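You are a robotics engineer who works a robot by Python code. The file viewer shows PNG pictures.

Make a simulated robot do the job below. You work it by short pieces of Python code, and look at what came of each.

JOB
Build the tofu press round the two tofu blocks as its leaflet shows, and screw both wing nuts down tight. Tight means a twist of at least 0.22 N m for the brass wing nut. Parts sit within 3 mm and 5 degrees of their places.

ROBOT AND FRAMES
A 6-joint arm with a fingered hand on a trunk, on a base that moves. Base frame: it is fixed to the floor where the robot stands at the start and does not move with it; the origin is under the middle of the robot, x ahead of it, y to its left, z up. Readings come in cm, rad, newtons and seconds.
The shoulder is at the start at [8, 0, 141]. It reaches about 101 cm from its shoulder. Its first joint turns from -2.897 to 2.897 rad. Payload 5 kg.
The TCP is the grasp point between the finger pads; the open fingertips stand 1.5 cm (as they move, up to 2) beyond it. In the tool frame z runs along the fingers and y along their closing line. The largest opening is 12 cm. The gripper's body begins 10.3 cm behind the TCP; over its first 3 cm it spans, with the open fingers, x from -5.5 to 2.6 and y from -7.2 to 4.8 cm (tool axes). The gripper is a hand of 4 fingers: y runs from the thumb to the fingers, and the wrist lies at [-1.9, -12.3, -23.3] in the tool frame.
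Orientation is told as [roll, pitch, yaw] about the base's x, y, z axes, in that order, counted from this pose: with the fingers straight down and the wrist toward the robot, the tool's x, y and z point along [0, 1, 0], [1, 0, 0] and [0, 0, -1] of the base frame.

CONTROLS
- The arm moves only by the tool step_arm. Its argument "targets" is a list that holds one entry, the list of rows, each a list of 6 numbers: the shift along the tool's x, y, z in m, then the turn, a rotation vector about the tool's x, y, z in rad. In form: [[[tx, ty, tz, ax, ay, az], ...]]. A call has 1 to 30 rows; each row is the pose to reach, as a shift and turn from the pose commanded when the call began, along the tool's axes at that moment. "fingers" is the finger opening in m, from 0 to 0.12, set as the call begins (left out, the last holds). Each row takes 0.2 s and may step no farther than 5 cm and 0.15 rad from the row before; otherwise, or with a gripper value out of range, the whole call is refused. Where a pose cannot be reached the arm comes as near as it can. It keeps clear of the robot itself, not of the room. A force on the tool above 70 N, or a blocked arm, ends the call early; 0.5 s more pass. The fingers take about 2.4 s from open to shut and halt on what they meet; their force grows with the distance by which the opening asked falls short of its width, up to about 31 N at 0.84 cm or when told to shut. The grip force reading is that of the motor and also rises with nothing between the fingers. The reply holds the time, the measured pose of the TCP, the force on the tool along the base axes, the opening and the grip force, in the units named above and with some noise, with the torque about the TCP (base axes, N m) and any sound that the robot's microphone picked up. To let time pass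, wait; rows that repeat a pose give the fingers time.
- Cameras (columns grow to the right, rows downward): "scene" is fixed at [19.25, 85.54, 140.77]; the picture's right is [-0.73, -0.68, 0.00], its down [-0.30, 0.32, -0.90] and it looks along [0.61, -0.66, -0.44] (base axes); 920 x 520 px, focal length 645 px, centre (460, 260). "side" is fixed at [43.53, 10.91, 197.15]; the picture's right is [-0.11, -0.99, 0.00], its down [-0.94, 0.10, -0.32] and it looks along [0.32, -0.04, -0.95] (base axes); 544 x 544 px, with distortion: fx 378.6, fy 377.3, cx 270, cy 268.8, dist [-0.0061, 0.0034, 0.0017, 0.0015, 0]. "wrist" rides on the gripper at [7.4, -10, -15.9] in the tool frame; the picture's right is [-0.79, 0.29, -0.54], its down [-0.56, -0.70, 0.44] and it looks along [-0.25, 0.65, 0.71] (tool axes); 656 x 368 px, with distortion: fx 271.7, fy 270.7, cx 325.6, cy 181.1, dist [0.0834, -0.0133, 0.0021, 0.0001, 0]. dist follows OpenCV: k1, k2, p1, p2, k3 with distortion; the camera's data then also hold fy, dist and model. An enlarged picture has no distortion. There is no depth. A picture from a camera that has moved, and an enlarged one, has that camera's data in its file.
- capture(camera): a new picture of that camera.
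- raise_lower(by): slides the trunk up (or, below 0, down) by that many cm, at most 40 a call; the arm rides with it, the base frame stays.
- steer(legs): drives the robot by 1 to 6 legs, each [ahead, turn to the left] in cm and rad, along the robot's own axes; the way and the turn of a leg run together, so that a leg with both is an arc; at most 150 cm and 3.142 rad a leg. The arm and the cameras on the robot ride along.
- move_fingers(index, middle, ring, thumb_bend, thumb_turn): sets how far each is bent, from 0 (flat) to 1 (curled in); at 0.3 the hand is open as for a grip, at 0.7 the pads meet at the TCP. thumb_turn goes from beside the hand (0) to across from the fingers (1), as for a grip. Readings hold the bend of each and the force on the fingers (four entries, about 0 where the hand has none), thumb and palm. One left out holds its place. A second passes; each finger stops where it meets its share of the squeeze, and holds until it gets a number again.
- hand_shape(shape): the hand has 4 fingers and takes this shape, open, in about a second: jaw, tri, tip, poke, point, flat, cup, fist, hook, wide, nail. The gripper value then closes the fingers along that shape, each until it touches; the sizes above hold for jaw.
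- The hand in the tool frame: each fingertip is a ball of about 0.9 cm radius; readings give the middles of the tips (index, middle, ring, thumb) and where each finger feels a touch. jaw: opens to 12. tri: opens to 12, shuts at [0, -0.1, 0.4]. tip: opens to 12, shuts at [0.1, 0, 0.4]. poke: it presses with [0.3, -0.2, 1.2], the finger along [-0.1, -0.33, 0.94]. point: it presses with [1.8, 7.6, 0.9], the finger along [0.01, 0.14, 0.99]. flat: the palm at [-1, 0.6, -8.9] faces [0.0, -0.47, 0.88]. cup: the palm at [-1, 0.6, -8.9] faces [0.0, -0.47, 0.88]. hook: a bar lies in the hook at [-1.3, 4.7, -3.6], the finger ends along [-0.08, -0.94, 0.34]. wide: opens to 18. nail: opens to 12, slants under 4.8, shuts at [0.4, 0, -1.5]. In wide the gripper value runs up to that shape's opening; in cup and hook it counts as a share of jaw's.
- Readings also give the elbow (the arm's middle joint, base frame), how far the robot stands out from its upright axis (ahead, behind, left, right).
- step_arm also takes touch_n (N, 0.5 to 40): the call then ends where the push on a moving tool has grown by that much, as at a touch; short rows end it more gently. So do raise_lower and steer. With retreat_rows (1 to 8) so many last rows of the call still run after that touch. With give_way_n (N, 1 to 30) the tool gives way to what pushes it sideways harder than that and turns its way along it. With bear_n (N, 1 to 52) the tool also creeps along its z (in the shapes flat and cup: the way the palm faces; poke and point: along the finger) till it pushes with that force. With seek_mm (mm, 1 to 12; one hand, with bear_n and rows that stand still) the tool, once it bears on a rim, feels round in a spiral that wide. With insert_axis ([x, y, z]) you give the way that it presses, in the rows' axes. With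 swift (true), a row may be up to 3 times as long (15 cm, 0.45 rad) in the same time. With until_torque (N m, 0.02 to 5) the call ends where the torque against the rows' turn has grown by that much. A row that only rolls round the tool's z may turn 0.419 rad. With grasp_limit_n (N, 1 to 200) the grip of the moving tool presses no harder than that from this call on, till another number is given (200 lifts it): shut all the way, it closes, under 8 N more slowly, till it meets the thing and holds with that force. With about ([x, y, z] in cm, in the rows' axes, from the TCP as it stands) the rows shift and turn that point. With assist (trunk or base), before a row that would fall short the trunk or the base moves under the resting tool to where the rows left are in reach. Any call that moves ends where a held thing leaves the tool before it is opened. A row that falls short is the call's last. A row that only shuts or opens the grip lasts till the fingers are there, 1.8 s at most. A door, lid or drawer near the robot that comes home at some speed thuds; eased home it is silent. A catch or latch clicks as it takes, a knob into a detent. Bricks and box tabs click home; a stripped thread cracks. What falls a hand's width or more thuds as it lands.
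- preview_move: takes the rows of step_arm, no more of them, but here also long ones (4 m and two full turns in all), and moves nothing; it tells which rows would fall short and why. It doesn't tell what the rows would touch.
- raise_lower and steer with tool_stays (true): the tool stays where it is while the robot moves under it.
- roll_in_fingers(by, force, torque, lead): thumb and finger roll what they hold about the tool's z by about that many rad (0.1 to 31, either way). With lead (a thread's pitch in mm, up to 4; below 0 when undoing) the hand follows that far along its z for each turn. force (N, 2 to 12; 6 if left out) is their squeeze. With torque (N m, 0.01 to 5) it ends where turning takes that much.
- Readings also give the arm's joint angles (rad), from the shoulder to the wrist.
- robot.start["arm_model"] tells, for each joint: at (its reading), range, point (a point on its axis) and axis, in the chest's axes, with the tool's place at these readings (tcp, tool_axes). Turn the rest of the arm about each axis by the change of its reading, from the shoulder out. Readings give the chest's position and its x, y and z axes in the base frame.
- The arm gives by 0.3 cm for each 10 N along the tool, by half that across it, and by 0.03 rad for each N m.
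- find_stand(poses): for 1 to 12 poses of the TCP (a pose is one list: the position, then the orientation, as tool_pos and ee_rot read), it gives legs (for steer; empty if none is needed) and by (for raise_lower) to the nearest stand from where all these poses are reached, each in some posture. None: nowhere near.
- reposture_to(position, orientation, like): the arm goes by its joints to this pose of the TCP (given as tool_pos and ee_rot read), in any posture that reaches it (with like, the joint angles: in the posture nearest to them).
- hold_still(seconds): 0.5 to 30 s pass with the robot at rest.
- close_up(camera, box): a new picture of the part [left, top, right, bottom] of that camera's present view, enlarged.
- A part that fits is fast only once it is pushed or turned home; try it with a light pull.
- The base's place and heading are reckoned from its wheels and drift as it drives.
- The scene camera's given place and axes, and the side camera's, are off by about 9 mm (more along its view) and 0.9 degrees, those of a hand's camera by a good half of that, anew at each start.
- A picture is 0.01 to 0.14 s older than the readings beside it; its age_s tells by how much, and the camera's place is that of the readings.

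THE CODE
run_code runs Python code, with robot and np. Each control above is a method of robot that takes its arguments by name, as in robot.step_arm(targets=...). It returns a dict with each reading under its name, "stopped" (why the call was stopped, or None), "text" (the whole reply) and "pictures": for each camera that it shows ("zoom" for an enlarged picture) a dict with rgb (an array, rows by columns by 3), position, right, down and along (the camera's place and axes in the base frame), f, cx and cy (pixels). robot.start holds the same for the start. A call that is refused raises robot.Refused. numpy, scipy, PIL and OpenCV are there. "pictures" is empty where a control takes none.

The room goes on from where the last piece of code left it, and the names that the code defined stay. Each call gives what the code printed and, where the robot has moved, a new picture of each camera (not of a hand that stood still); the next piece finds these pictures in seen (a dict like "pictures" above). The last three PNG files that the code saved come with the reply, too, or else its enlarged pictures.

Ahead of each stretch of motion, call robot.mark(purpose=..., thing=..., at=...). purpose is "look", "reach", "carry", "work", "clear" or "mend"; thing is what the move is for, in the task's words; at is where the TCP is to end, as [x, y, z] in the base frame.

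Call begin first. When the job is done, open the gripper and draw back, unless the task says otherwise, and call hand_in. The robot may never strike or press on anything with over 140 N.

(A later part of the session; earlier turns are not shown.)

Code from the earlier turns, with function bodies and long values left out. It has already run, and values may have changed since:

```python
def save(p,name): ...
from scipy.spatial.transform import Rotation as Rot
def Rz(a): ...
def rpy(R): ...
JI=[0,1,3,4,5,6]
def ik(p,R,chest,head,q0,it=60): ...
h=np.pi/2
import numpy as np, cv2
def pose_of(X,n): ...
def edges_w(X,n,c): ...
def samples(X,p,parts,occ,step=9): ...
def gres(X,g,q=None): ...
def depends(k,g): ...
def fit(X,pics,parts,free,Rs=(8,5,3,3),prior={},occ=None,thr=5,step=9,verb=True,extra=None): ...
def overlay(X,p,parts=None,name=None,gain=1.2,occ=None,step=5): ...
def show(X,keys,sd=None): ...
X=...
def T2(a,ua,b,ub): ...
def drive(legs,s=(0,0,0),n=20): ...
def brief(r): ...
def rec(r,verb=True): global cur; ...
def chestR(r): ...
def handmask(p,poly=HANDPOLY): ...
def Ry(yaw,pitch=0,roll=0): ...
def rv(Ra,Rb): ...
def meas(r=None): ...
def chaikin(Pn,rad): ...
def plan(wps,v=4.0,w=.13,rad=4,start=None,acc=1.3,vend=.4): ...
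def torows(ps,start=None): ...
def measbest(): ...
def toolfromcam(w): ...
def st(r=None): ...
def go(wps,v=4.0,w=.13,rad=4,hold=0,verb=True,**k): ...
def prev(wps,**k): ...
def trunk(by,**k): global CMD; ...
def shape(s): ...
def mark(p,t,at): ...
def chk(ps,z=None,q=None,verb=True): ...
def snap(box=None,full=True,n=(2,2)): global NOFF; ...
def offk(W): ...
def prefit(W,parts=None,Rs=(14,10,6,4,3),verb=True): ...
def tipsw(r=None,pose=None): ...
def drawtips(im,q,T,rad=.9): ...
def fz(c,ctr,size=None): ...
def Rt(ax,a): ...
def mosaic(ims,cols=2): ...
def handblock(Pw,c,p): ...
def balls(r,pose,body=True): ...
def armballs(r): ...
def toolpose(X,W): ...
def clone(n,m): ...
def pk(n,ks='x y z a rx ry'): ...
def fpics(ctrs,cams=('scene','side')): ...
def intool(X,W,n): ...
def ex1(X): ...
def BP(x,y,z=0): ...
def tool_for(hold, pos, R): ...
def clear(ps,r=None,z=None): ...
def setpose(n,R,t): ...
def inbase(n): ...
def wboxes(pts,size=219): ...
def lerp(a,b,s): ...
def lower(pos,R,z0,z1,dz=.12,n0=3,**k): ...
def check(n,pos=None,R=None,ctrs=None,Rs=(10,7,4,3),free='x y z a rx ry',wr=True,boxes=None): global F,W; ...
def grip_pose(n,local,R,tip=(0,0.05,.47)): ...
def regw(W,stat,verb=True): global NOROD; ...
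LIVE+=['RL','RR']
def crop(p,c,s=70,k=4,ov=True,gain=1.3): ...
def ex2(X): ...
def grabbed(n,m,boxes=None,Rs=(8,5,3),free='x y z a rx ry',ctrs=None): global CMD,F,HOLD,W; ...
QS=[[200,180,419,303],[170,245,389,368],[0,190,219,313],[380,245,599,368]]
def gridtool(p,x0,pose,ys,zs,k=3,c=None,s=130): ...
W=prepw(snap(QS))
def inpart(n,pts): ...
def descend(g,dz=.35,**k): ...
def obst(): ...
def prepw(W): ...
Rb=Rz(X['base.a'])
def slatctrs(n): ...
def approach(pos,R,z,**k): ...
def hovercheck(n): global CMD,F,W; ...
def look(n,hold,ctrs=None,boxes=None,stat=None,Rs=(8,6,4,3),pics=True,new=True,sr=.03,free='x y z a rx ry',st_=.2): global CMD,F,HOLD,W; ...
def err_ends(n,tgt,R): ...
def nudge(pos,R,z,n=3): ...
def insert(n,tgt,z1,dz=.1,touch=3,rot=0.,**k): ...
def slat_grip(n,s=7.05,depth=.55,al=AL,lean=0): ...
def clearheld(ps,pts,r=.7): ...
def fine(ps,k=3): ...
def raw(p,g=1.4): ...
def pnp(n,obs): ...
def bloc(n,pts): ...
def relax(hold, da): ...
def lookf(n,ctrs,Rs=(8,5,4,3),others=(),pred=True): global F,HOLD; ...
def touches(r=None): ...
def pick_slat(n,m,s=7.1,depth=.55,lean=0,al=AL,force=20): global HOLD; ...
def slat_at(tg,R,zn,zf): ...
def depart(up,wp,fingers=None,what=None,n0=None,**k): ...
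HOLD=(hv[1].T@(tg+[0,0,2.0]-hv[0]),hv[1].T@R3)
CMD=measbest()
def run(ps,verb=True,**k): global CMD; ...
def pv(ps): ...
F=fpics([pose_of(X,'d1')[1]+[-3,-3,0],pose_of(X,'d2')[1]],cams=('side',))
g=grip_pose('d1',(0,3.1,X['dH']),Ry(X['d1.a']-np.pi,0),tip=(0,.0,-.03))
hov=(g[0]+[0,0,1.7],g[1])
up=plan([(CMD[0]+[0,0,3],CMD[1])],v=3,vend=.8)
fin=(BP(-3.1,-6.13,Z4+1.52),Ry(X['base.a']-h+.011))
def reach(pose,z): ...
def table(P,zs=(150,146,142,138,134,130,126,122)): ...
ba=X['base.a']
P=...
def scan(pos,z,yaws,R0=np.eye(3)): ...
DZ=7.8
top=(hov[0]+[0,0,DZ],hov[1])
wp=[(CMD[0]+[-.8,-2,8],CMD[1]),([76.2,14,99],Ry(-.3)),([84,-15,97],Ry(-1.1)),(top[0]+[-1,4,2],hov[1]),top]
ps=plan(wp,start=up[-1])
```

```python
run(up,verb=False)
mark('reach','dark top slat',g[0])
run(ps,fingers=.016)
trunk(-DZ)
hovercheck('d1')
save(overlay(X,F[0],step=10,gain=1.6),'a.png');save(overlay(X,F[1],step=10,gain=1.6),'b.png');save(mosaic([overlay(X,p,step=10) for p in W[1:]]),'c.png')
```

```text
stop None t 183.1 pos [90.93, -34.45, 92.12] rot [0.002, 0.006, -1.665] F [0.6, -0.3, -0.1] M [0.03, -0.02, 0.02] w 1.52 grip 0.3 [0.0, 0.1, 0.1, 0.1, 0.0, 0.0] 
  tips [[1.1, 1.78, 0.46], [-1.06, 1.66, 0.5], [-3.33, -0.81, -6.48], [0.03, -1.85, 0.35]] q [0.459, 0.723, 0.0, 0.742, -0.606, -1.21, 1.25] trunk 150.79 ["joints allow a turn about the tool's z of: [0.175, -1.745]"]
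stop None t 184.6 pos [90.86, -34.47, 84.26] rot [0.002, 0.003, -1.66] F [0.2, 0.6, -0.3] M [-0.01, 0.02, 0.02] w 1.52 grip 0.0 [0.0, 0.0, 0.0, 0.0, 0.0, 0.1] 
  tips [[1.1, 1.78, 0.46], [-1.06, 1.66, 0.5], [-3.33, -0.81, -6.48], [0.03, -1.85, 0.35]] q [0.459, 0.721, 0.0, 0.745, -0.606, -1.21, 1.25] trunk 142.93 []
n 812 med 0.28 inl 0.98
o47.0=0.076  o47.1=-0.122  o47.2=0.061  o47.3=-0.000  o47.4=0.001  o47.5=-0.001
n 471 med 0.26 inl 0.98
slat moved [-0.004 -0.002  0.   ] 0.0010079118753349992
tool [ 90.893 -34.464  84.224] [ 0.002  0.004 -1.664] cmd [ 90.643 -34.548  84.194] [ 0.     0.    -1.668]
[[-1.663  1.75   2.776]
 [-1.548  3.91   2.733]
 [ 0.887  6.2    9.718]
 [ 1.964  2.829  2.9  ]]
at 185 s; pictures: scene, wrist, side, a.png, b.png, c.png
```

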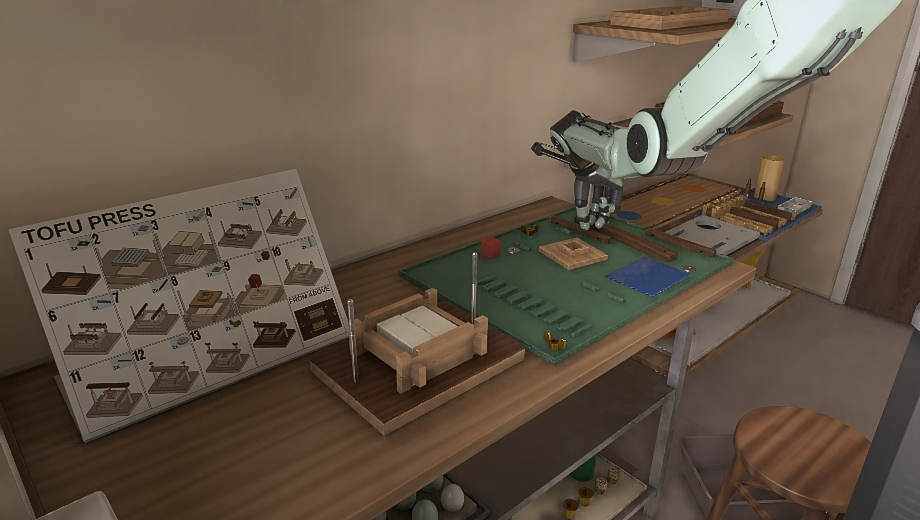

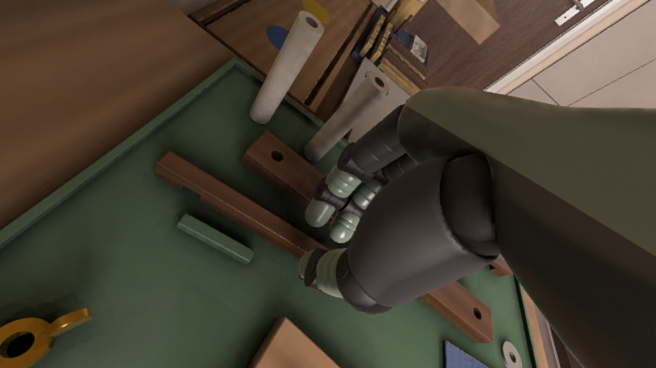

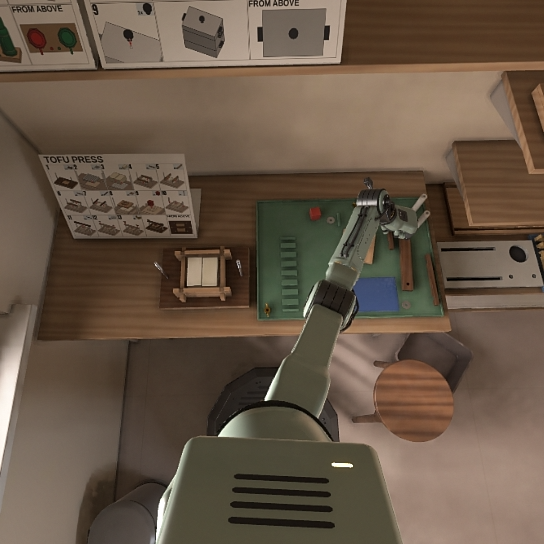

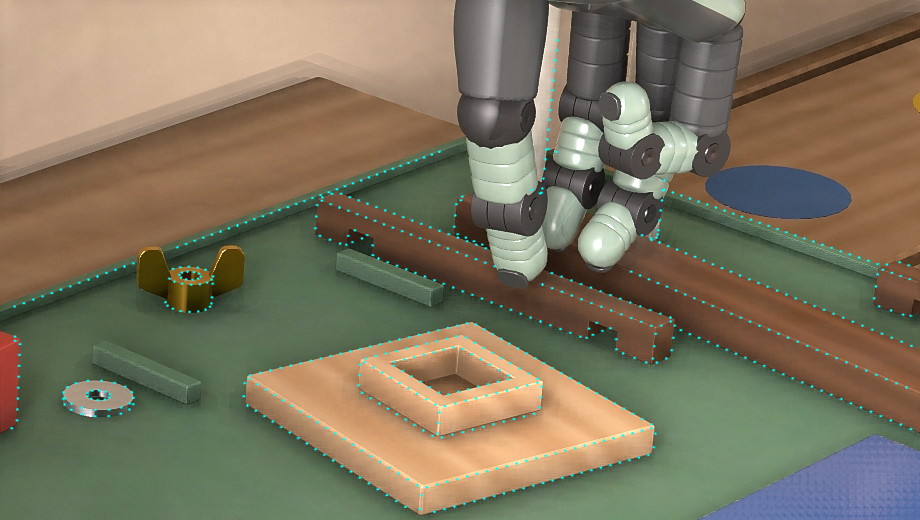

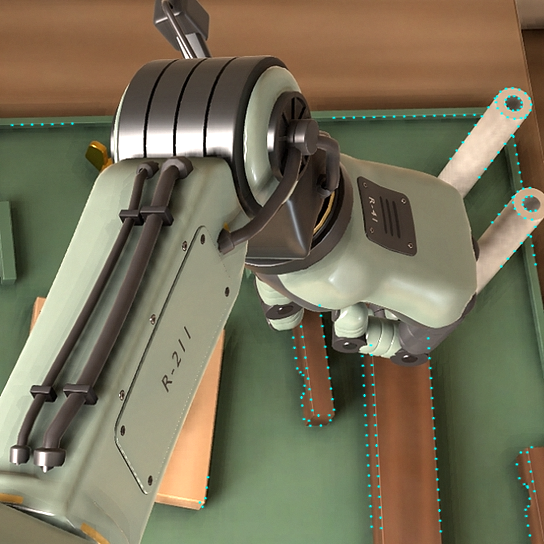

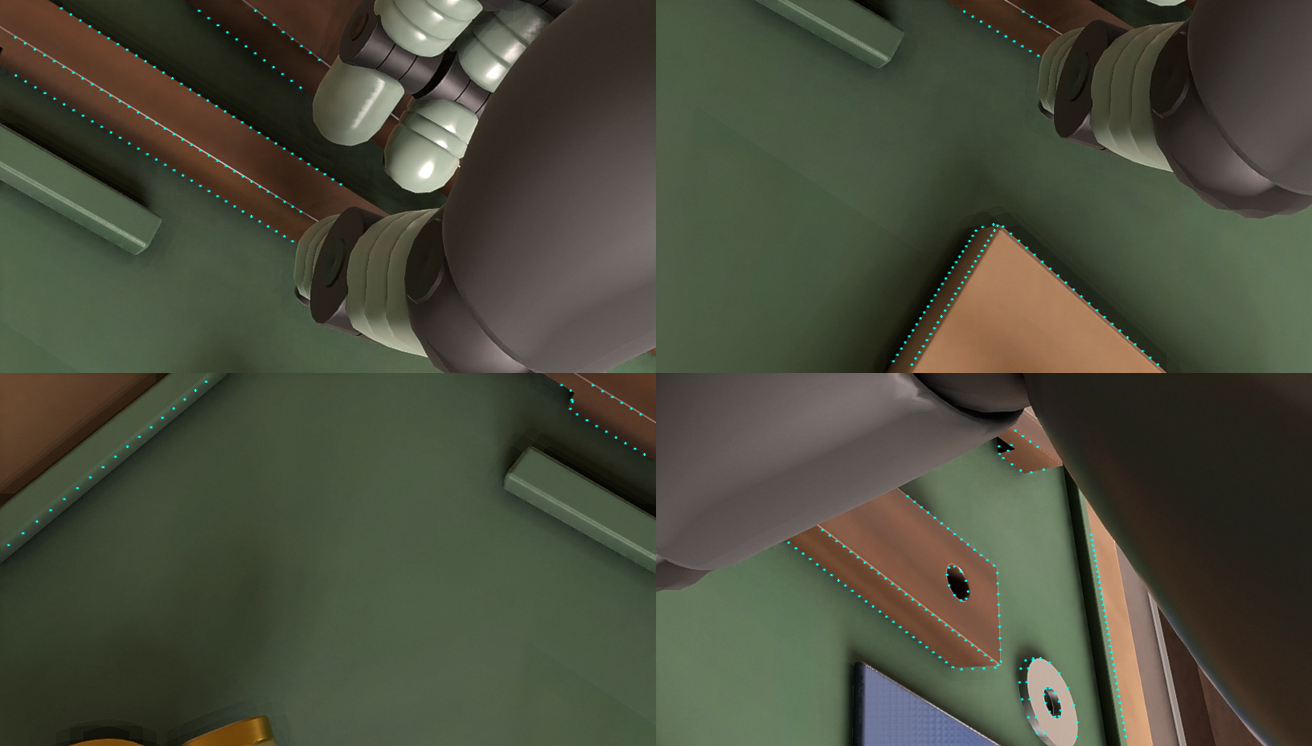

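```python
g=grip_pose('d1',(0,3.25,X['dH']),Ry(X['d1.a']-np.pi,0),tip=(0,.03,-.03))
r=descend(g,dz=.4,touch_n=4,verb=False);print(r['stopped'])
if not r['stopped']:
    run([g]*2,fingers=0,grasp_limit_n=9)
    grabbed('d1','D1',boxes=QS,ctrs=[pose_of(X,'d1')[1]+[-2,0,2]],Rs=(8,6,4,3))
    print('touch in slat',inpart('D1',touches()@CMD[1].T+CMD[0]))
    save(overlay(X,F[0],step=10,gain=1.6),'a.png');save(mosaic([overlay(X,p,step=10) for p in W[1:]]),'c.png')
else: st()
```

```text
stopped in row 5: the force on the tool changed by as much as was asked; the commanded pose now lies on the row's line, as far along as the tool got
stop stopped in row 5: the force on the tool changed by as much as was asked; the commanded pose now lies on the row's line, as far along as the tool got t 186.4 pos [90.53, -34.49, 82.91] rot [-0.002, -0.004, -1.662] F [0.4, 0.5, 0.9] M [-0.02, 0.02, -0.03] w 1.51 grip 0.1 [0.1, 1.4, 0.0, 0.0, 0.0, 0.1] 
  tips [[1.1, 1.78, 0.46], [-1.07, 1.64, 0.53], [-3.33, -0.81, -6.48], [0.03, -1.85, 0.35]] q [0.459, 0.726, 0.0, 0.693, -0.627, -1.171, 1.279] trunk 142.92 ['touch: [-, [-0.98, 3.18, 0.53], -, -]', "joints allow a turn about the tool's z of: [0.175, -1.745]", "stopped in row 5: the force on the tool changed by as much as was asked; the commanded pose now lies on the row's line, as far along as the tool got"]
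at 186 s; pictures: scene, wrist, side
```

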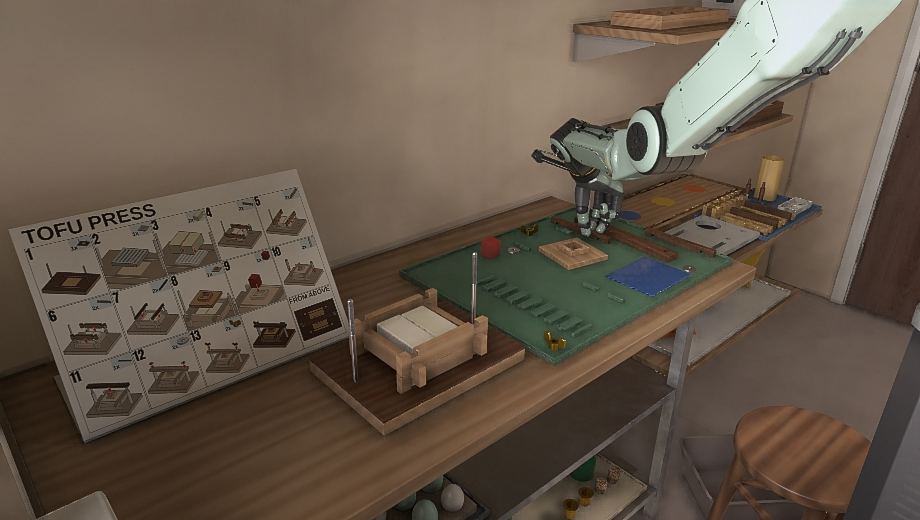

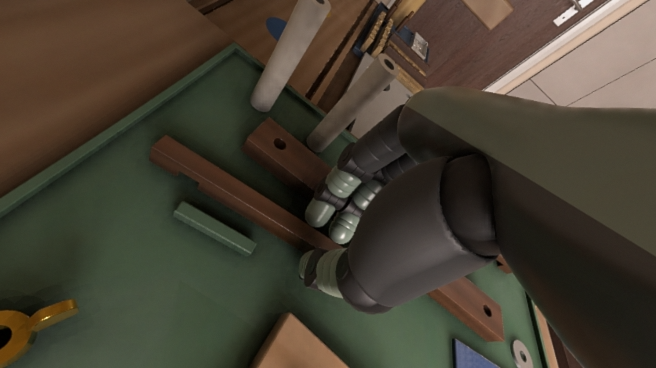

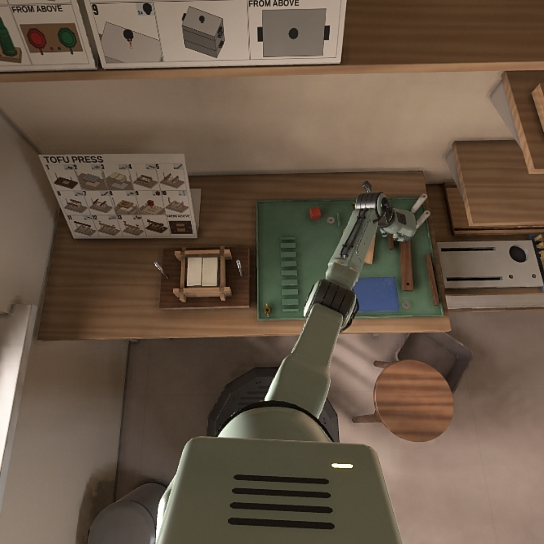

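```python
hovercheck('d1')
fit(X,W[1:]+F,['bar'],pk('bar','x y a'),Rs=(4,3),step=6);show(X,pk('bar','x y a'))
g=grip_pose('d1',(0,3.15,X['dH']),Ry(X['d1.a']-np.pi,-.07),tip=(0,.3,-.01));print(g[0],CMD[0])
ps=[(np.r_[lerp(CMD,g,min(1,s*1.7))[0][:2],CMD[0][2]+(g[0][2]-CMD[0][2])*max(0,(s-.25)/.75)],lerp(CMD,g,min(1,s*1.7))[1]) for s in(.25,.5,.75,1)]
r=run(ps,touch_n=4)
```

```text
n 725 med 0.28 inl 0.97
o48.0=0.013  o48.1=-0.019  o48.2=-0.113  o48.3=0.001  o48.4=0.001  o48.5=-0.000
n 402 med 0.26 inl 0.98
slat moved [-0.003  0.001  0.   ] 4.04441422907631e-06
tool [ 90.485 -34.481  82.845] [-0.004 -0.003 -1.664] cmd [ 90.471 -34.461  82.958] [-0.003 -0.004 -1.664]
[[-1.723  2.155  1.404]
 [-1.588  4.326  1.343]
 [ 0.881  6.561  8.354]
 [ 1.905  3.233  1.506]]
n 380 med 0.42 inl 0.98
bar.x=84.391  bar.y=-38.394  bar.a=1.392
[ 90.614 -34.25   82.493] [ 90.485 -34.481  82.845]
stop None t 187.4 pos [90.58, -34.19, 82.49] rot [0.005, -0.064, -1.67] F [0.2, 0.5, 1.5] M [-0.03, 0.04, -0.01] w 1.58 grip 0.1 [0.1, 1.7, 0.1, 0.0, 0.0, 0.0] 
  tips [[1.1, 1.78, 0.46], [-1.17, 1.68, 0.52], [-3.33, -0.81, -6.48], [0.03, -1.85, 0.35]] q [0.435, 0.707, 0.0, 0.696, -0.698, -1.157, 1.347] trunk 142.93 ['touch: [-, [-1.15, 3.47, 0.41], -, -]', "joints allow a turn about the tool's z of: [0.175, -1.92]"]
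at 187 s; pictures: scene, wrist, side, 703_zoom.png, 704_zoom.png, 705_zoom.png
```

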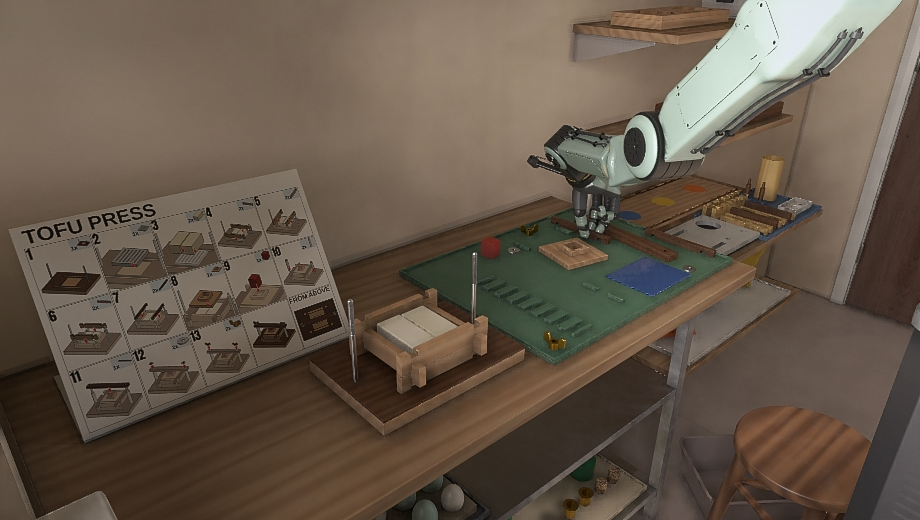

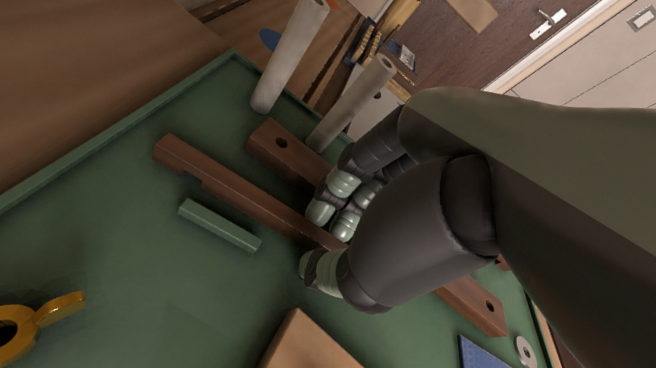

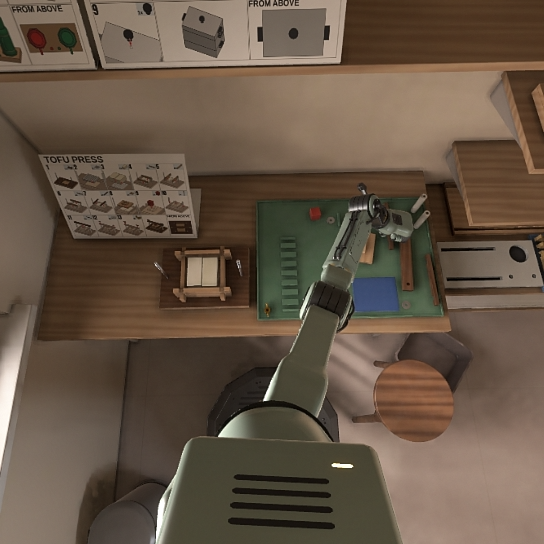

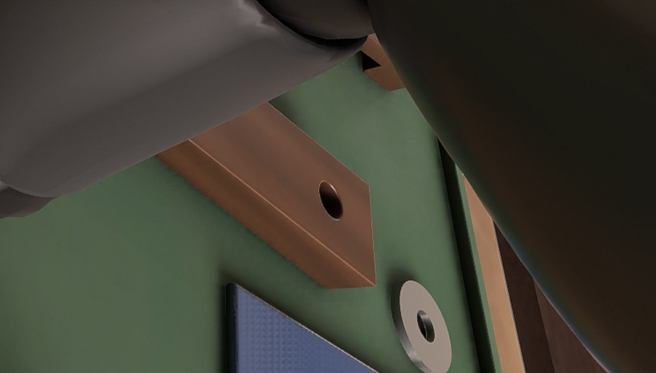

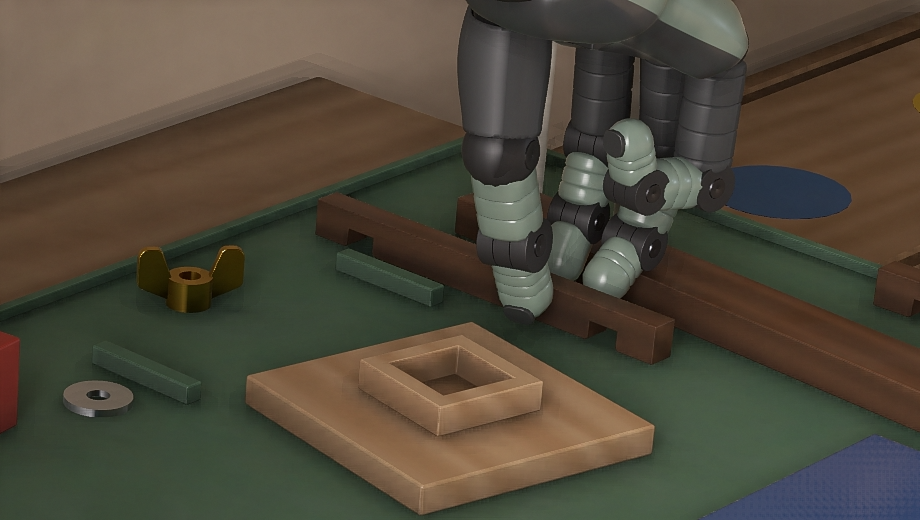

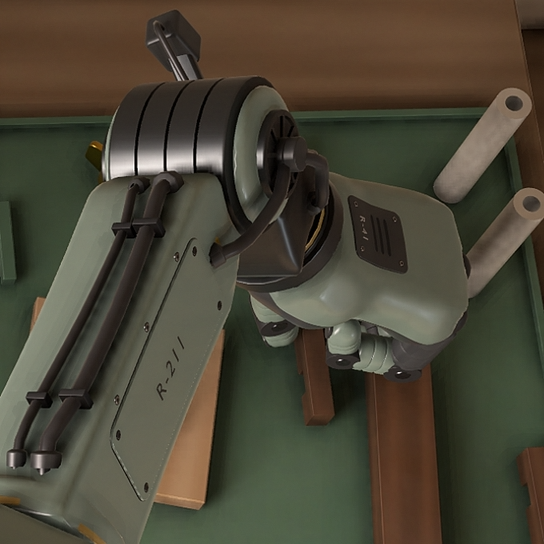

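```python
run([CMD]*2,fingers=0,grasp_limit_n=9)
grabbed('d1','D1',boxes=QS,ctrs=[pose_of(X,'d1')[1]+[-2,0,2]],Rs=(12,8,6,4,3))
print('touch in slat',inpart('D1',touches()@CMD[1].T+CMD[0]))
save(overlay(X,F[0],step=10,gain=1.6),'a.png');save(mosaic([overlay(X,p,step=10) for p in W[1:]]),'c.png')
```

```text
stop None t 188.5 pos [90.67, -34.13, 82.49] rot [0.006, -0.064, -1.671] F [0.4, 0.6, -0.4] M [-0.01, 0.02, -0.05] w 0.93 grip 8.9 [4.0, 4.7, 0.1, 0.0, 8.3, 0.1] 
  tips [[1.09, 1.4, 0.35], [-1.13, 1.42, 0.38], [-3.19, -0.75, -7.04], [0.06, -1.34, 0.3]] q [0.435, 0.705, 0.0, 0.695, -0.698, -1.157, 1.347] trunk 142.92 ['mean force: [-0.13, -0.43, 1.06]', 'touch: [[1.1, 0.69, 0.29], [-1.1, 0.63, 0.42], -, [0.08, -0.51, 0.43]]', "joints allow a turn about the tool's z of: [0.175, -1.92]"]
n 536 med 0.37 inl 0.96
o49.0=-0.003  o49.1=-0.019  o49.2=-0.018  o49.3=0.000  o49.4=0.001  o49.5=-0.001
n 374 med 0.31 inl 0.99
moved [ 0.016  0.16  -0.011] -0.018 0.025 -0.002 tool [ 90.56  -34.205  82.385] [ 0.003 -0.063 -1.673] cmd [ 90.614 -34.25   82.493] [-0.    -0.07  -1.667]
hold [3.206 0.068 1.431]
touch in slat [[-0.544  2.104  1.183]
 [-0.522  4.304  1.041]
 [ 0.626  3.137  0.935]]
at 189 s; pictures: scene, wrist, side, a.png, c.png
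```

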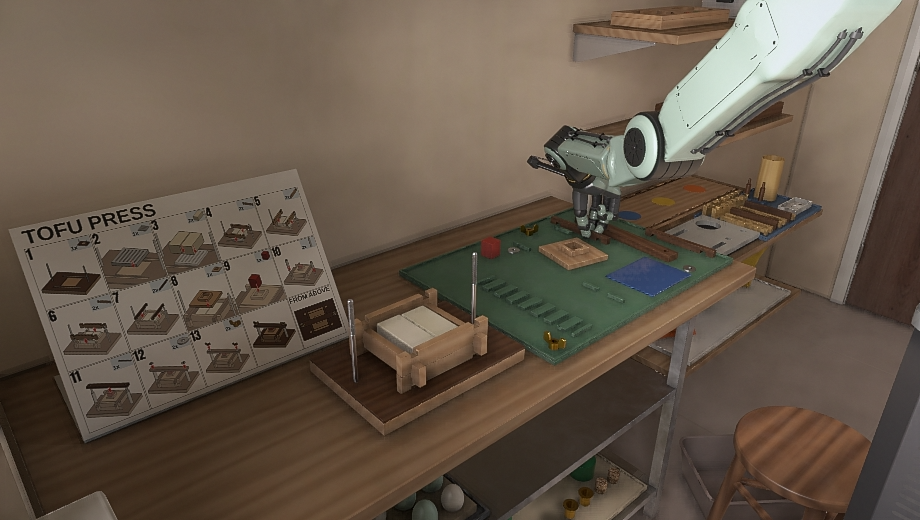

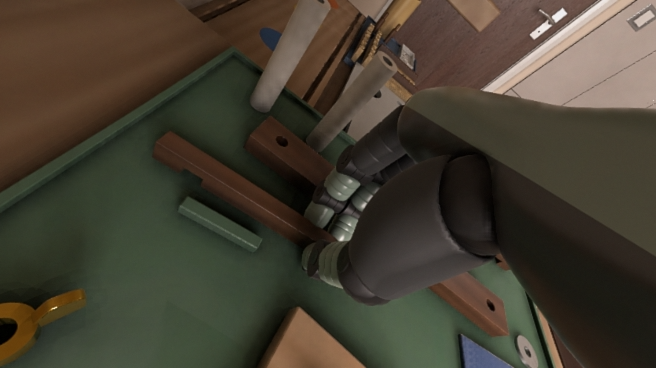

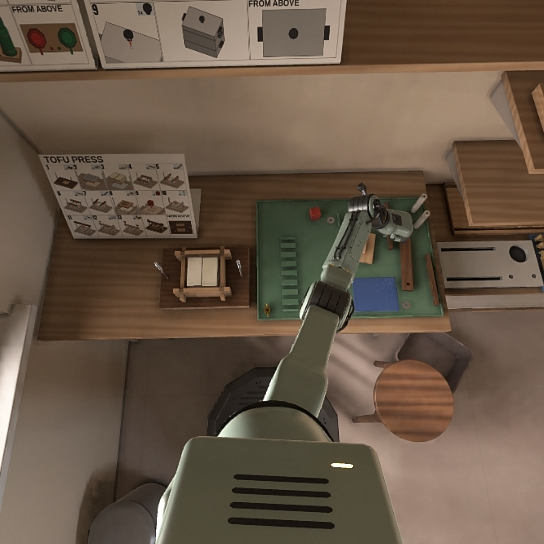

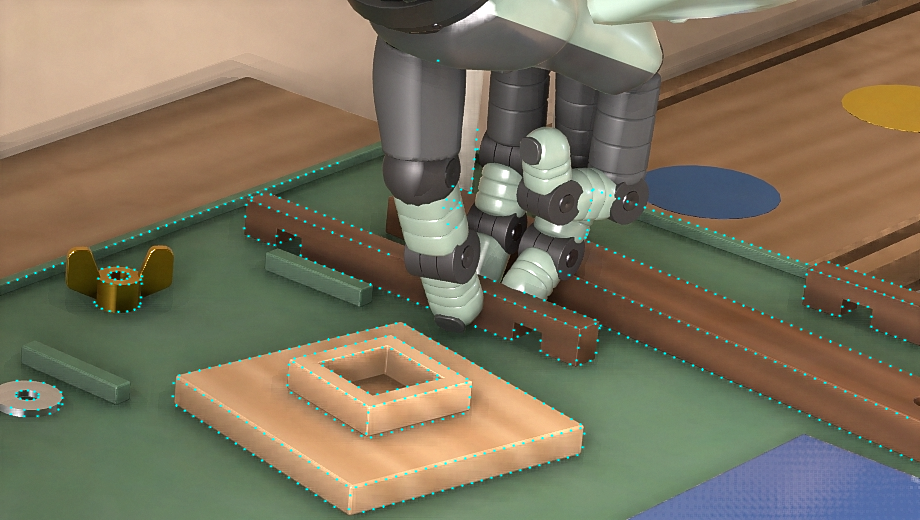

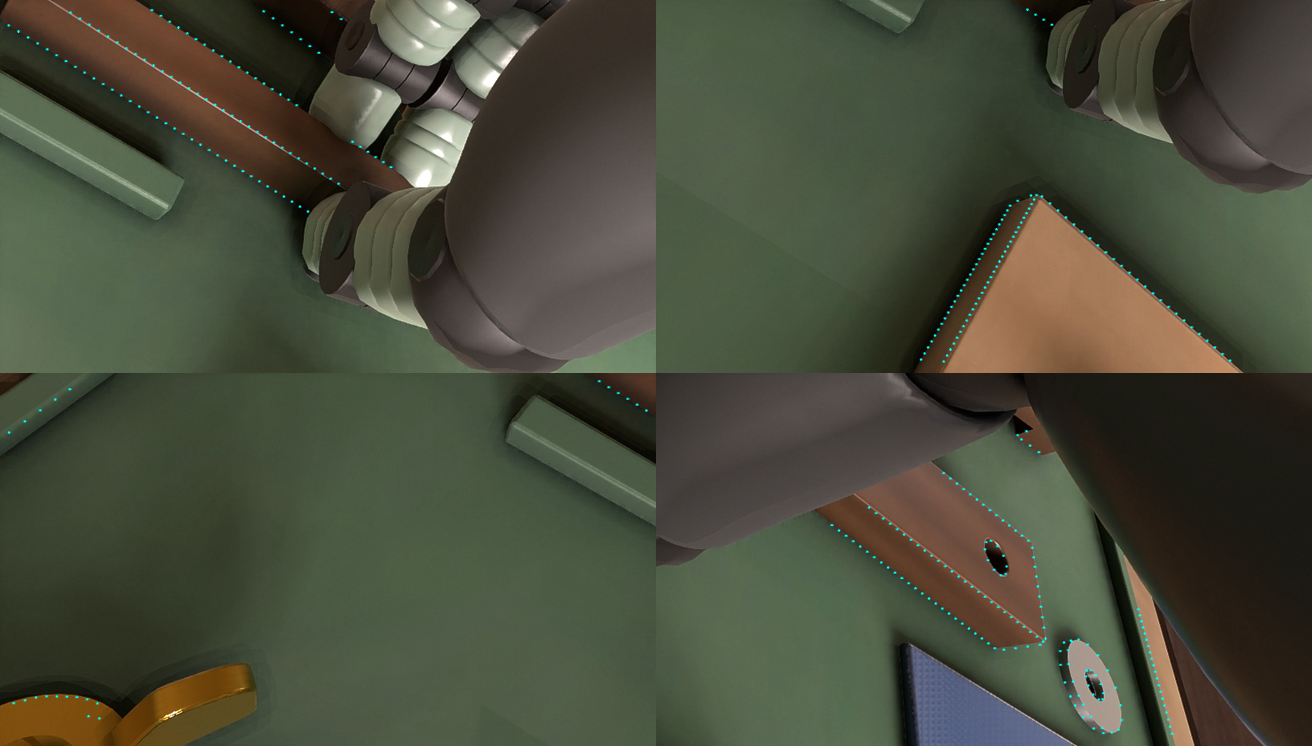

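```python
F2=fpics([BP(0,4,5),BP(0,-4,5)])
for n in ['C1','C2','B1','B2']:
    fit(X,F2,[n],pk(n),Rs=(4,3),prior={x:(X[x],.1 if i<3 else .02) for i,x in enumerate(pk(n))},step=6,verb=False);print(n,*inbase(n))
def dark_tg(s):
    a=bloc('C1',[0,s*X['gx'],2.75])[0];b=bloc('C2',[0,s*X['gx'],2.75])[0];m=(a+b)/2
    return BP(m[0],m[1],m[2]-2.75+X['sH']-X['dH']),Rb@Rz(np.arctan2(*(a-b)[1::-1])+h+np.pi),m
tg,R4,m=dark_tg(-1);print(m,Rot.from_matrix(Rb.T@R4).as_euler('xyz'))
hv=tool_for(HOLD,tg+[0,0,2.2],R4);fin=tool_for(HOLD,tg,R4);print(hv[0],rpy(hv[1]))
wp=[(CMD[0]+[-.5,1,8],CMD[1]),([88,-18,96],Ry(-.7)),([87,0,99.5],Ry(.6)),([86.5,14,100.5],hv[1]),(np.r_[hv[0][:2]+[.5,0],100.2],hv[1]),(hv[0]+[.3,0,4],hv[1]),hv]
DP=[[0,y,.7] for y in np.linspace(-8,8,17)]
ps=plan(wp,w=.15-.005);chk(ps);clear(fine(ps));clearheld(fine(ps),DP,r=.9);pv(ps)
for p,R in ps: print(p.round(1),np.round(rpy(R),2))
```

```text
C1 [6.099 0.049 2.788] [ 0.001 -0.02   0.009]
C2 [-6.176 -0.136  2.788] [0.002 0.027 0.005]
B1 [ 0.06  -6.126  1.165] [0.    0.009 1.586]
B2 [-0.051  6.096  1.169] [ 0.001 -0.004  1.584]
[ 0.015 -6.155  5.527] [ 0.     0.    -1.555]
[85.486 21.029 90.895] [ 0.003 -0.088  1.503]
rows 31 maxerr 1.73 qmin [-0.    0.26  0.77 -0.68 -2.01 -1.36] qmax [ 0.43  0.69  1.92  0.85 -1.2   1.31] maxdq 0.21 elbow low [ 49.   4. 105.] elbow end [ 53.  10. 106.]
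clear {'u2': (4.7, 7), 'RR': (1.2, 37)}
held clear {'RR': 2.0}
would fall short: row 24, 25 (row 24: joint 5 at its end (1 is at the shoulder); short by 0.6 cm and 0.035 rad; another posture of the arm reaches the last pose; with assist the robot looks for a place from which the rows are in reach)
fingertips at the last pose, as now bent (base frame): [[84.3, 22.5, 90.3], [86.5, 22.4, 90.3], [88.4, 19.5, 97.5], [85.2, 19.8, 90.2]]
[ 90.5 -34.   83.7] [ 0.   -0.06 -1.67]
[ 90.3 -33.7  86.3] [ 0.   -0.06 -1.67]
[ 90.  -32.4  89.7] [ 0.   -0.06 -1.62]
[ 89.6 -30.1  91.5] [ 0.   -0.05 -1.47]
[ 89.3 -27.9  92.3] [ 0.   -0.04 -1.33]
[ 89.  -25.7  93.2] [ 0.   -0.03 -1.19]
[ 88.7 -23.5  94. ] [ 0.   -0.02 -1.05]
[ 88.4 -21.3  94.8] [ 0.   -0.01 -0.91]
[ 88.2 -19.1  95.5] [ 0.   -0.01 -0.77]
[ 88.  -17.   96.1] [ 0.   -0.   -0.62]
[ 87.8 -15.   96.6] [ 0.   -0.   -0.48]
[ 87.7 -13.   97. ] [ 0.    0.   -0.34]
[ 87.6 -11.1  97.3] [ 0.   0.  -0.2]
[87.5 -9.1 97.7] [ 0.    0.   -0.06]
[87.4 -7.1 98.1] [0.   0.   0.08]
[87.3 -5.2 98.5] [0.   0.   0.23]
[87.2 -3.2 98.9] [ 0.   -0.    0.37]
[87.1 -1.2 99.2] [ 0.   -0.    0.51]
[87.   0.9 99.5] [ 0.   -0.01  0.65]
[86.9  3.  99.7] [ 0.   -0.02  0.79]
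[86.8  5.2 99.9] [ 0.   -0.03  0.93]
[ 86.7   7.4 100. ] [ 0.   -0.05  1.08]
[ 86.7   9.6 100.2] [ 0.   -0.06  1.22]
[ 86.6  12.  100.3] [ 0.   -0.07  1.36]
[ 86.4  15.6 100.4] [ 0.   -0.09  1.48]
[ 86.1  19.4 100. ] [ 0.   -0.09  1.5 ]
[85.9 21.  97.2] [ 0.   -0.09  1.5 ]
[85.7 21.  94.5] [ 0.   -0.09  1.5 ]
[85.6 21.  92.6] [ 0.   -0.09  1.5 ]
[85.5 21.  91.4] [ 0.   -0.09  1.5 ]
[85.5 21.  90.9] [ 0.   -0.09  1.5 ]
at 189 s; pictures: scene, wrist, side, 718_zoom.png, 719_zoom.png, 720_zoom.png
```

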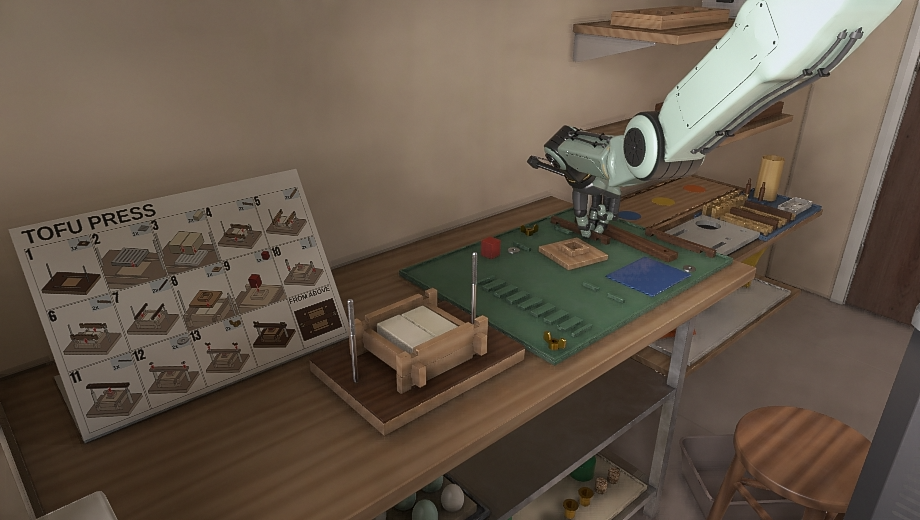

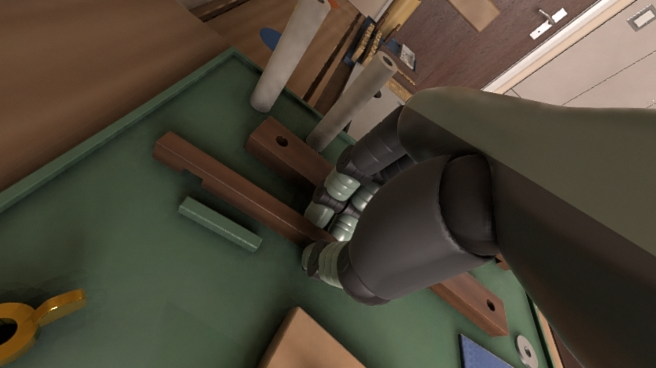

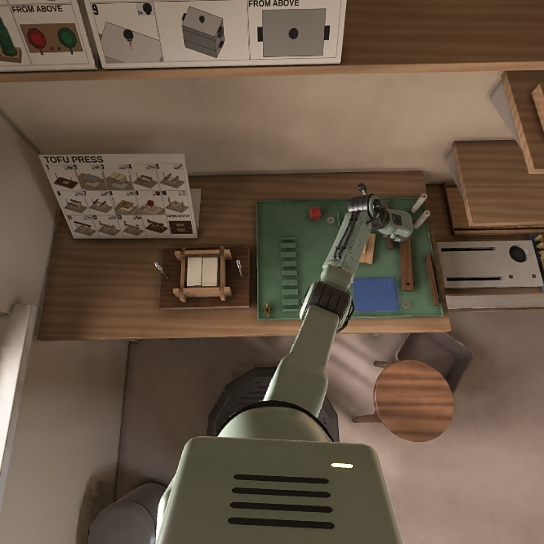

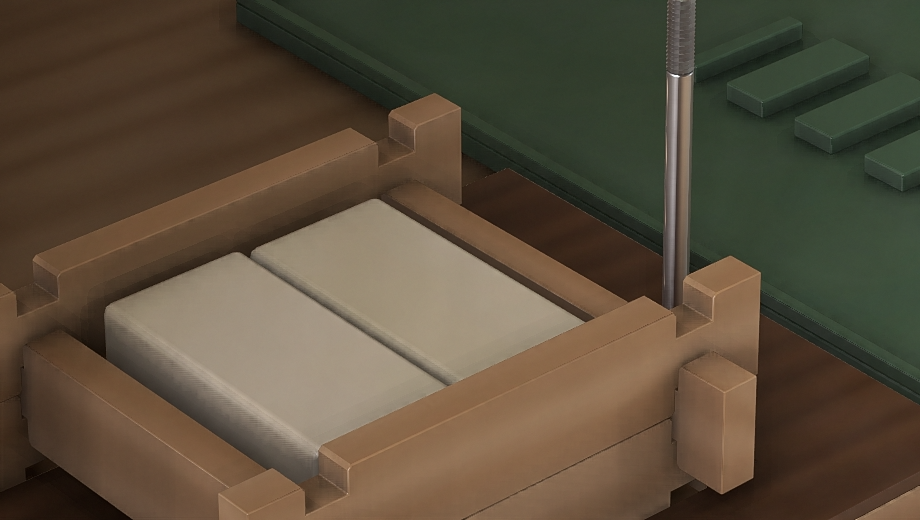

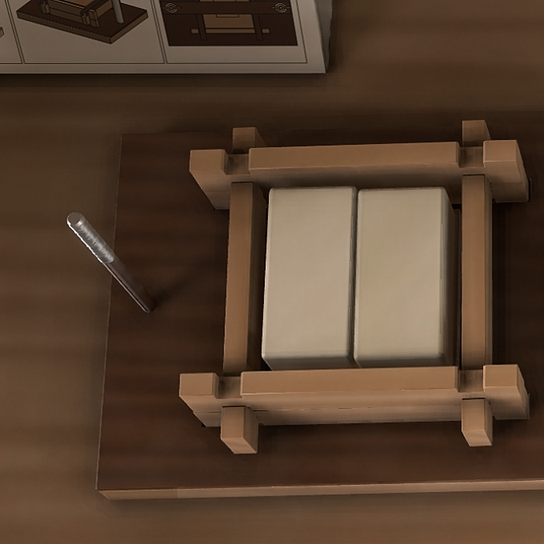

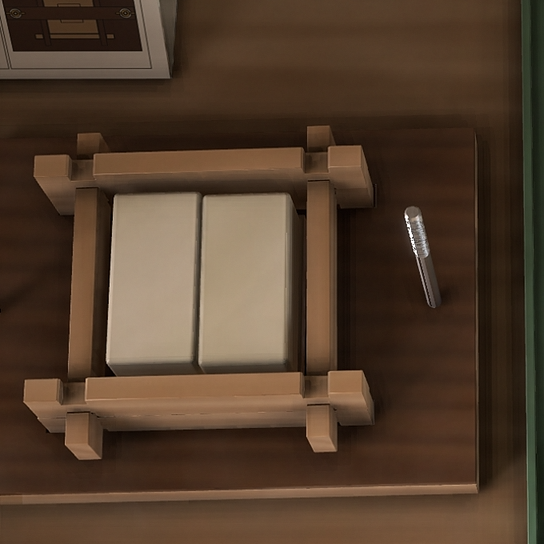

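```python
mark('carry','dark top slat',fin[0])
trunk(6)
lookf('D1',[pose_of(X,'D1')[1]+[-2,0,6]],Rs=(12,8,5,3))
print(HOLD[0],'touch in slat',inpart('D1',touches()@CMD[1].T+CMD[0]))
hv=tool_for(HOLD,tg+[0,0,2.2],R4);fin=tool_for(HOLD,tg,R4);print(hv[0],rpy(hv[1]))
wp=[([88.5,-20,95],Ry(-.9)),([87,0,99.5],Ry(.6)),([86.8,14,100.5],hv[1]),(np.r_[hv[0][:2]+[.7,0],100.2],hv[1]),(hv[0]+[.4,0,4],hv[1]),hv]
ps=plan(wp,w=.14);chk(ps);clear(fine(ps));clearheld(fine(ps),DP,r=.9);pv(ps)
```

```text
stop None t 189.8 pos [90.71, -34.28, 88.44] rot [0.011, -0.068, -1.672] F [-0.1, 0.7, -0.4] M [0.02, 0.04, -0.01] w 0.81 grip 8.7 [4.2, 4.1, 0.0, 0.0, 8.2, 0.0] 
  tips [[1.05, 1.4, 0.52], [-1.13, 1.42, 0.38], [-3.31, -0.48, -7.83], [0.06, -1.34, 0.3]] q [0.435, 0.703, 0.0, 0.695, -0.703, -1.15, 1.356] trunk 148.99 ['touch: [[1.08, 0.77, 0.48], [-1.14, 0.77, 0.36], -, [-0.03, -0.58, 0.35]]']
n 216 med 0.3 inl 0.98
D1 [ 16.695 -60.98    3.855] [ 0.029 -0.04   1.556]
[3.202 0.083 1.645] touch in slat [[-0.58   2.156  1.162]
 [-0.585  4.378  1.212]
 [ 0.767  3.275  1.118]]
[85.521 20.955 91.013] [ 0.032 -0.103  1.496]
rows 30 maxerr 0.01 qmin [-0.    0.2   0.8  -0.67 -1.94 -1.47] qmax [ 0.43  0.66  1.82  0.81 -1.18  1.27] maxdq 0.19 elbow low [ 47.   6. 110.] elbow end [ 53.  10. 112.]
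clear {'u2': (5.6, 4), 'RR': (1.4, 37)}
held clear {'RR': 1.8}
would fall short: row 24 (row 24: joint 5 at its end (1 is at the shoulder); short by 1.9 cm and 3.386 rad; another posture of the arm reaches the last pose; with assist the robot looks for a place from which the rows are in reach)
fingertips at the last pose, as now bent (base frame): [[84.3, 22.5, 90.4], [86.5, 22.3, 90.4], [88.7, 19.5, 98.3], [85.2, 19.7, 90.3]]
at 190 s; pictures: scene, wrist, side, a.png, b.png
```

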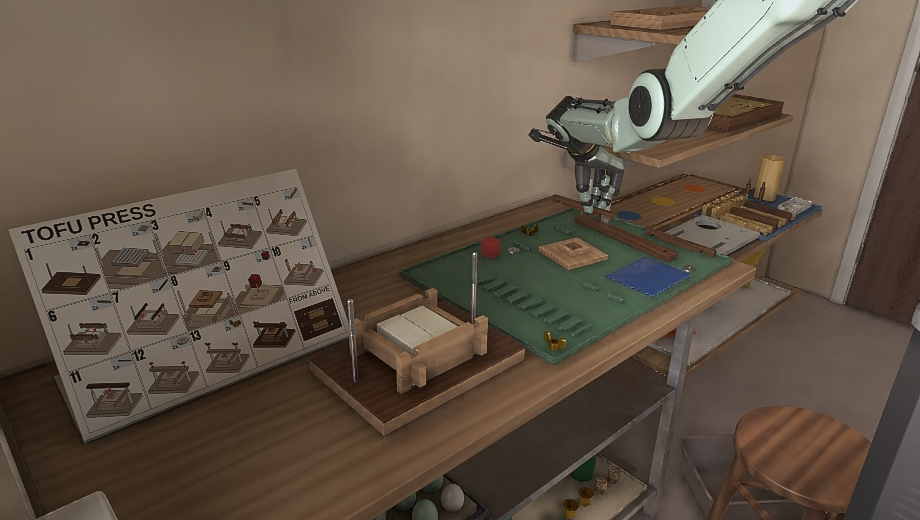

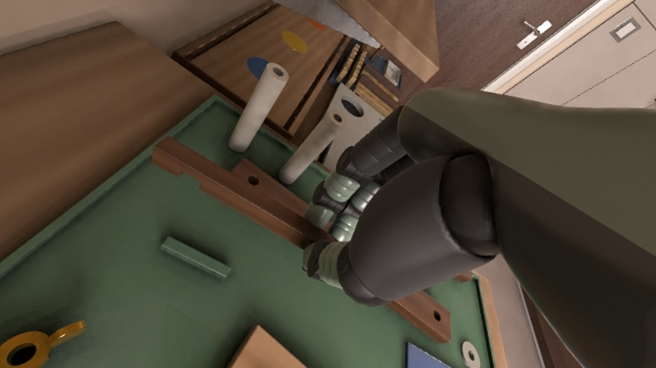

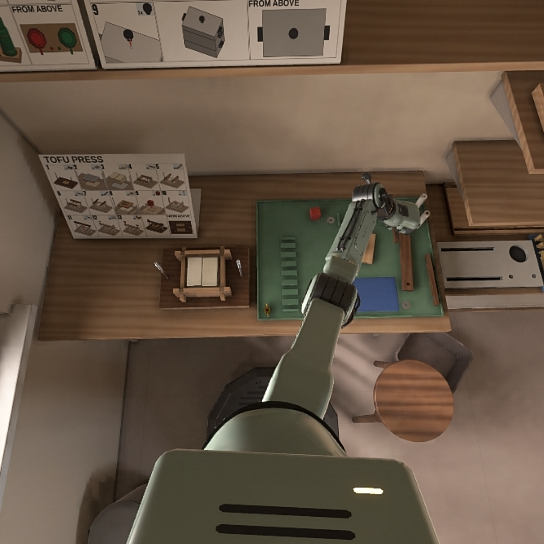

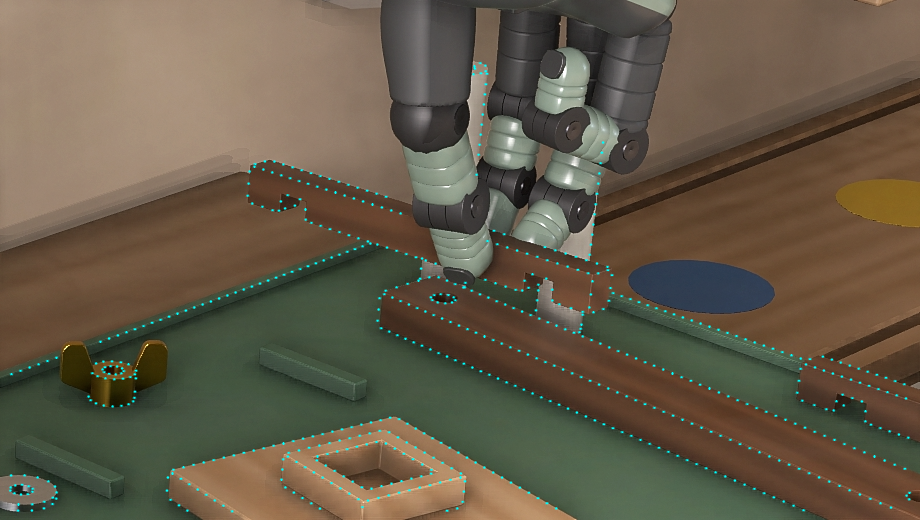

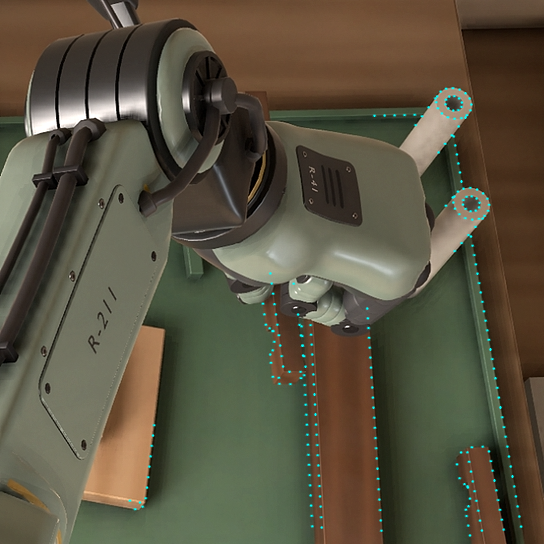

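```python
def torows(ps,start=None):
    p0,Ra=start or CMD;out=[];last=np.zeros(3)
    for p,R in ps:
        v=rv(Ra,R);n=np.linalg.norm(v)
        if n>1:
            v=min([v*(1+2*np.pi*k/n) for k in(-1,0,1)],key=lambda u:np.linalg.norm(u-last))
        last=v;out.append([float(x) for x in np.r_[Ra.T@(p-p0)/100,v]])
    return out
W=prepw(snap(QS));regw(W,[m for m in LIVE if m not in('D1','tray')])
tp=toolpose(X,W);setpose('D1',tp[1]@HOLD[1],tp[0]+tp[1]@HOLD[0])
fit(X,W[1:]+F,['D1'],pk('D1'),Rs=(8,6,4,3),prior={x:(X[x],.3 if i<3 else .1) for i,x in enumerate(pk('D1'))},step=6)
HOLD=intool(X,W,'D1');CMD=tp;print(HOLD[0],*inbase('D1'))
save(mosaic([overlay(X,p,step=10) for p in W[1:]]),'c.png')
hv=tool_for(HOLD,tg+[0,0,2.2],R4);fin=tool_for(HOLD,tg,R4);print(hv[0],rpy(hv[1]))
wp=[([88.5,-20,95],Ry(-.9)),([87,0,99.5],Ry(.6)),([86.8,14,100.7],hv[1]),(np.r_[hv[0][:2]+[.7,0],100.5],hv[1]),(hv[0]+[.4,0,4],hv[1]),hv]
ps=plan(wp,w=.145);chk(ps);clear(fine(ps));clearheld(fine(ps),DP,r=.9);pv(ps)
print(np.linalg.norm(np.diff(np.array(torows(ps))[:,3:],axis=0),axis=1).max())
```

```text
n 401 med 0.33 inl 0.98
o50.0=0.032  o50.1=-0.072  o50.2=-0.014  o50.3=0.000  o50.4=0.002  o50.5=-0.001
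n 376 med 0.24 inl 0.98
[3.165 0.049 1.623] [ 16.699 -60.975   3.847] [ 0.029 -0.054  1.553]
[85.493 20.969 90.972] [ 0.038 -0.122  1.497]
rows 29 maxerr 0.01 qmin [ 0.01  0.2   0.81 -0.67 -1.95 -1.48] qmax [ 0.43  0.65  1.82  0.83 -1.17  1.28] maxdq 0.19 elbow low [ 47.   6. 110.] elbow end [ 53.   9. 112.]
clear {'u2': (5.7, 4), 'RR': (1.4, 37)}
held clear {'RR': 2.1}
every row is in reach
fingertips at the last pose, as now bent (base frame): [[84.2, 22.5, 90.8], [86.4, 22.3, 90.8], [88.8, 19.3, 98.6], [85.2, 19.7, 90.6]]
0.14626514823214884
at 190 s; pictures: scene, wrist, side, c.png
```

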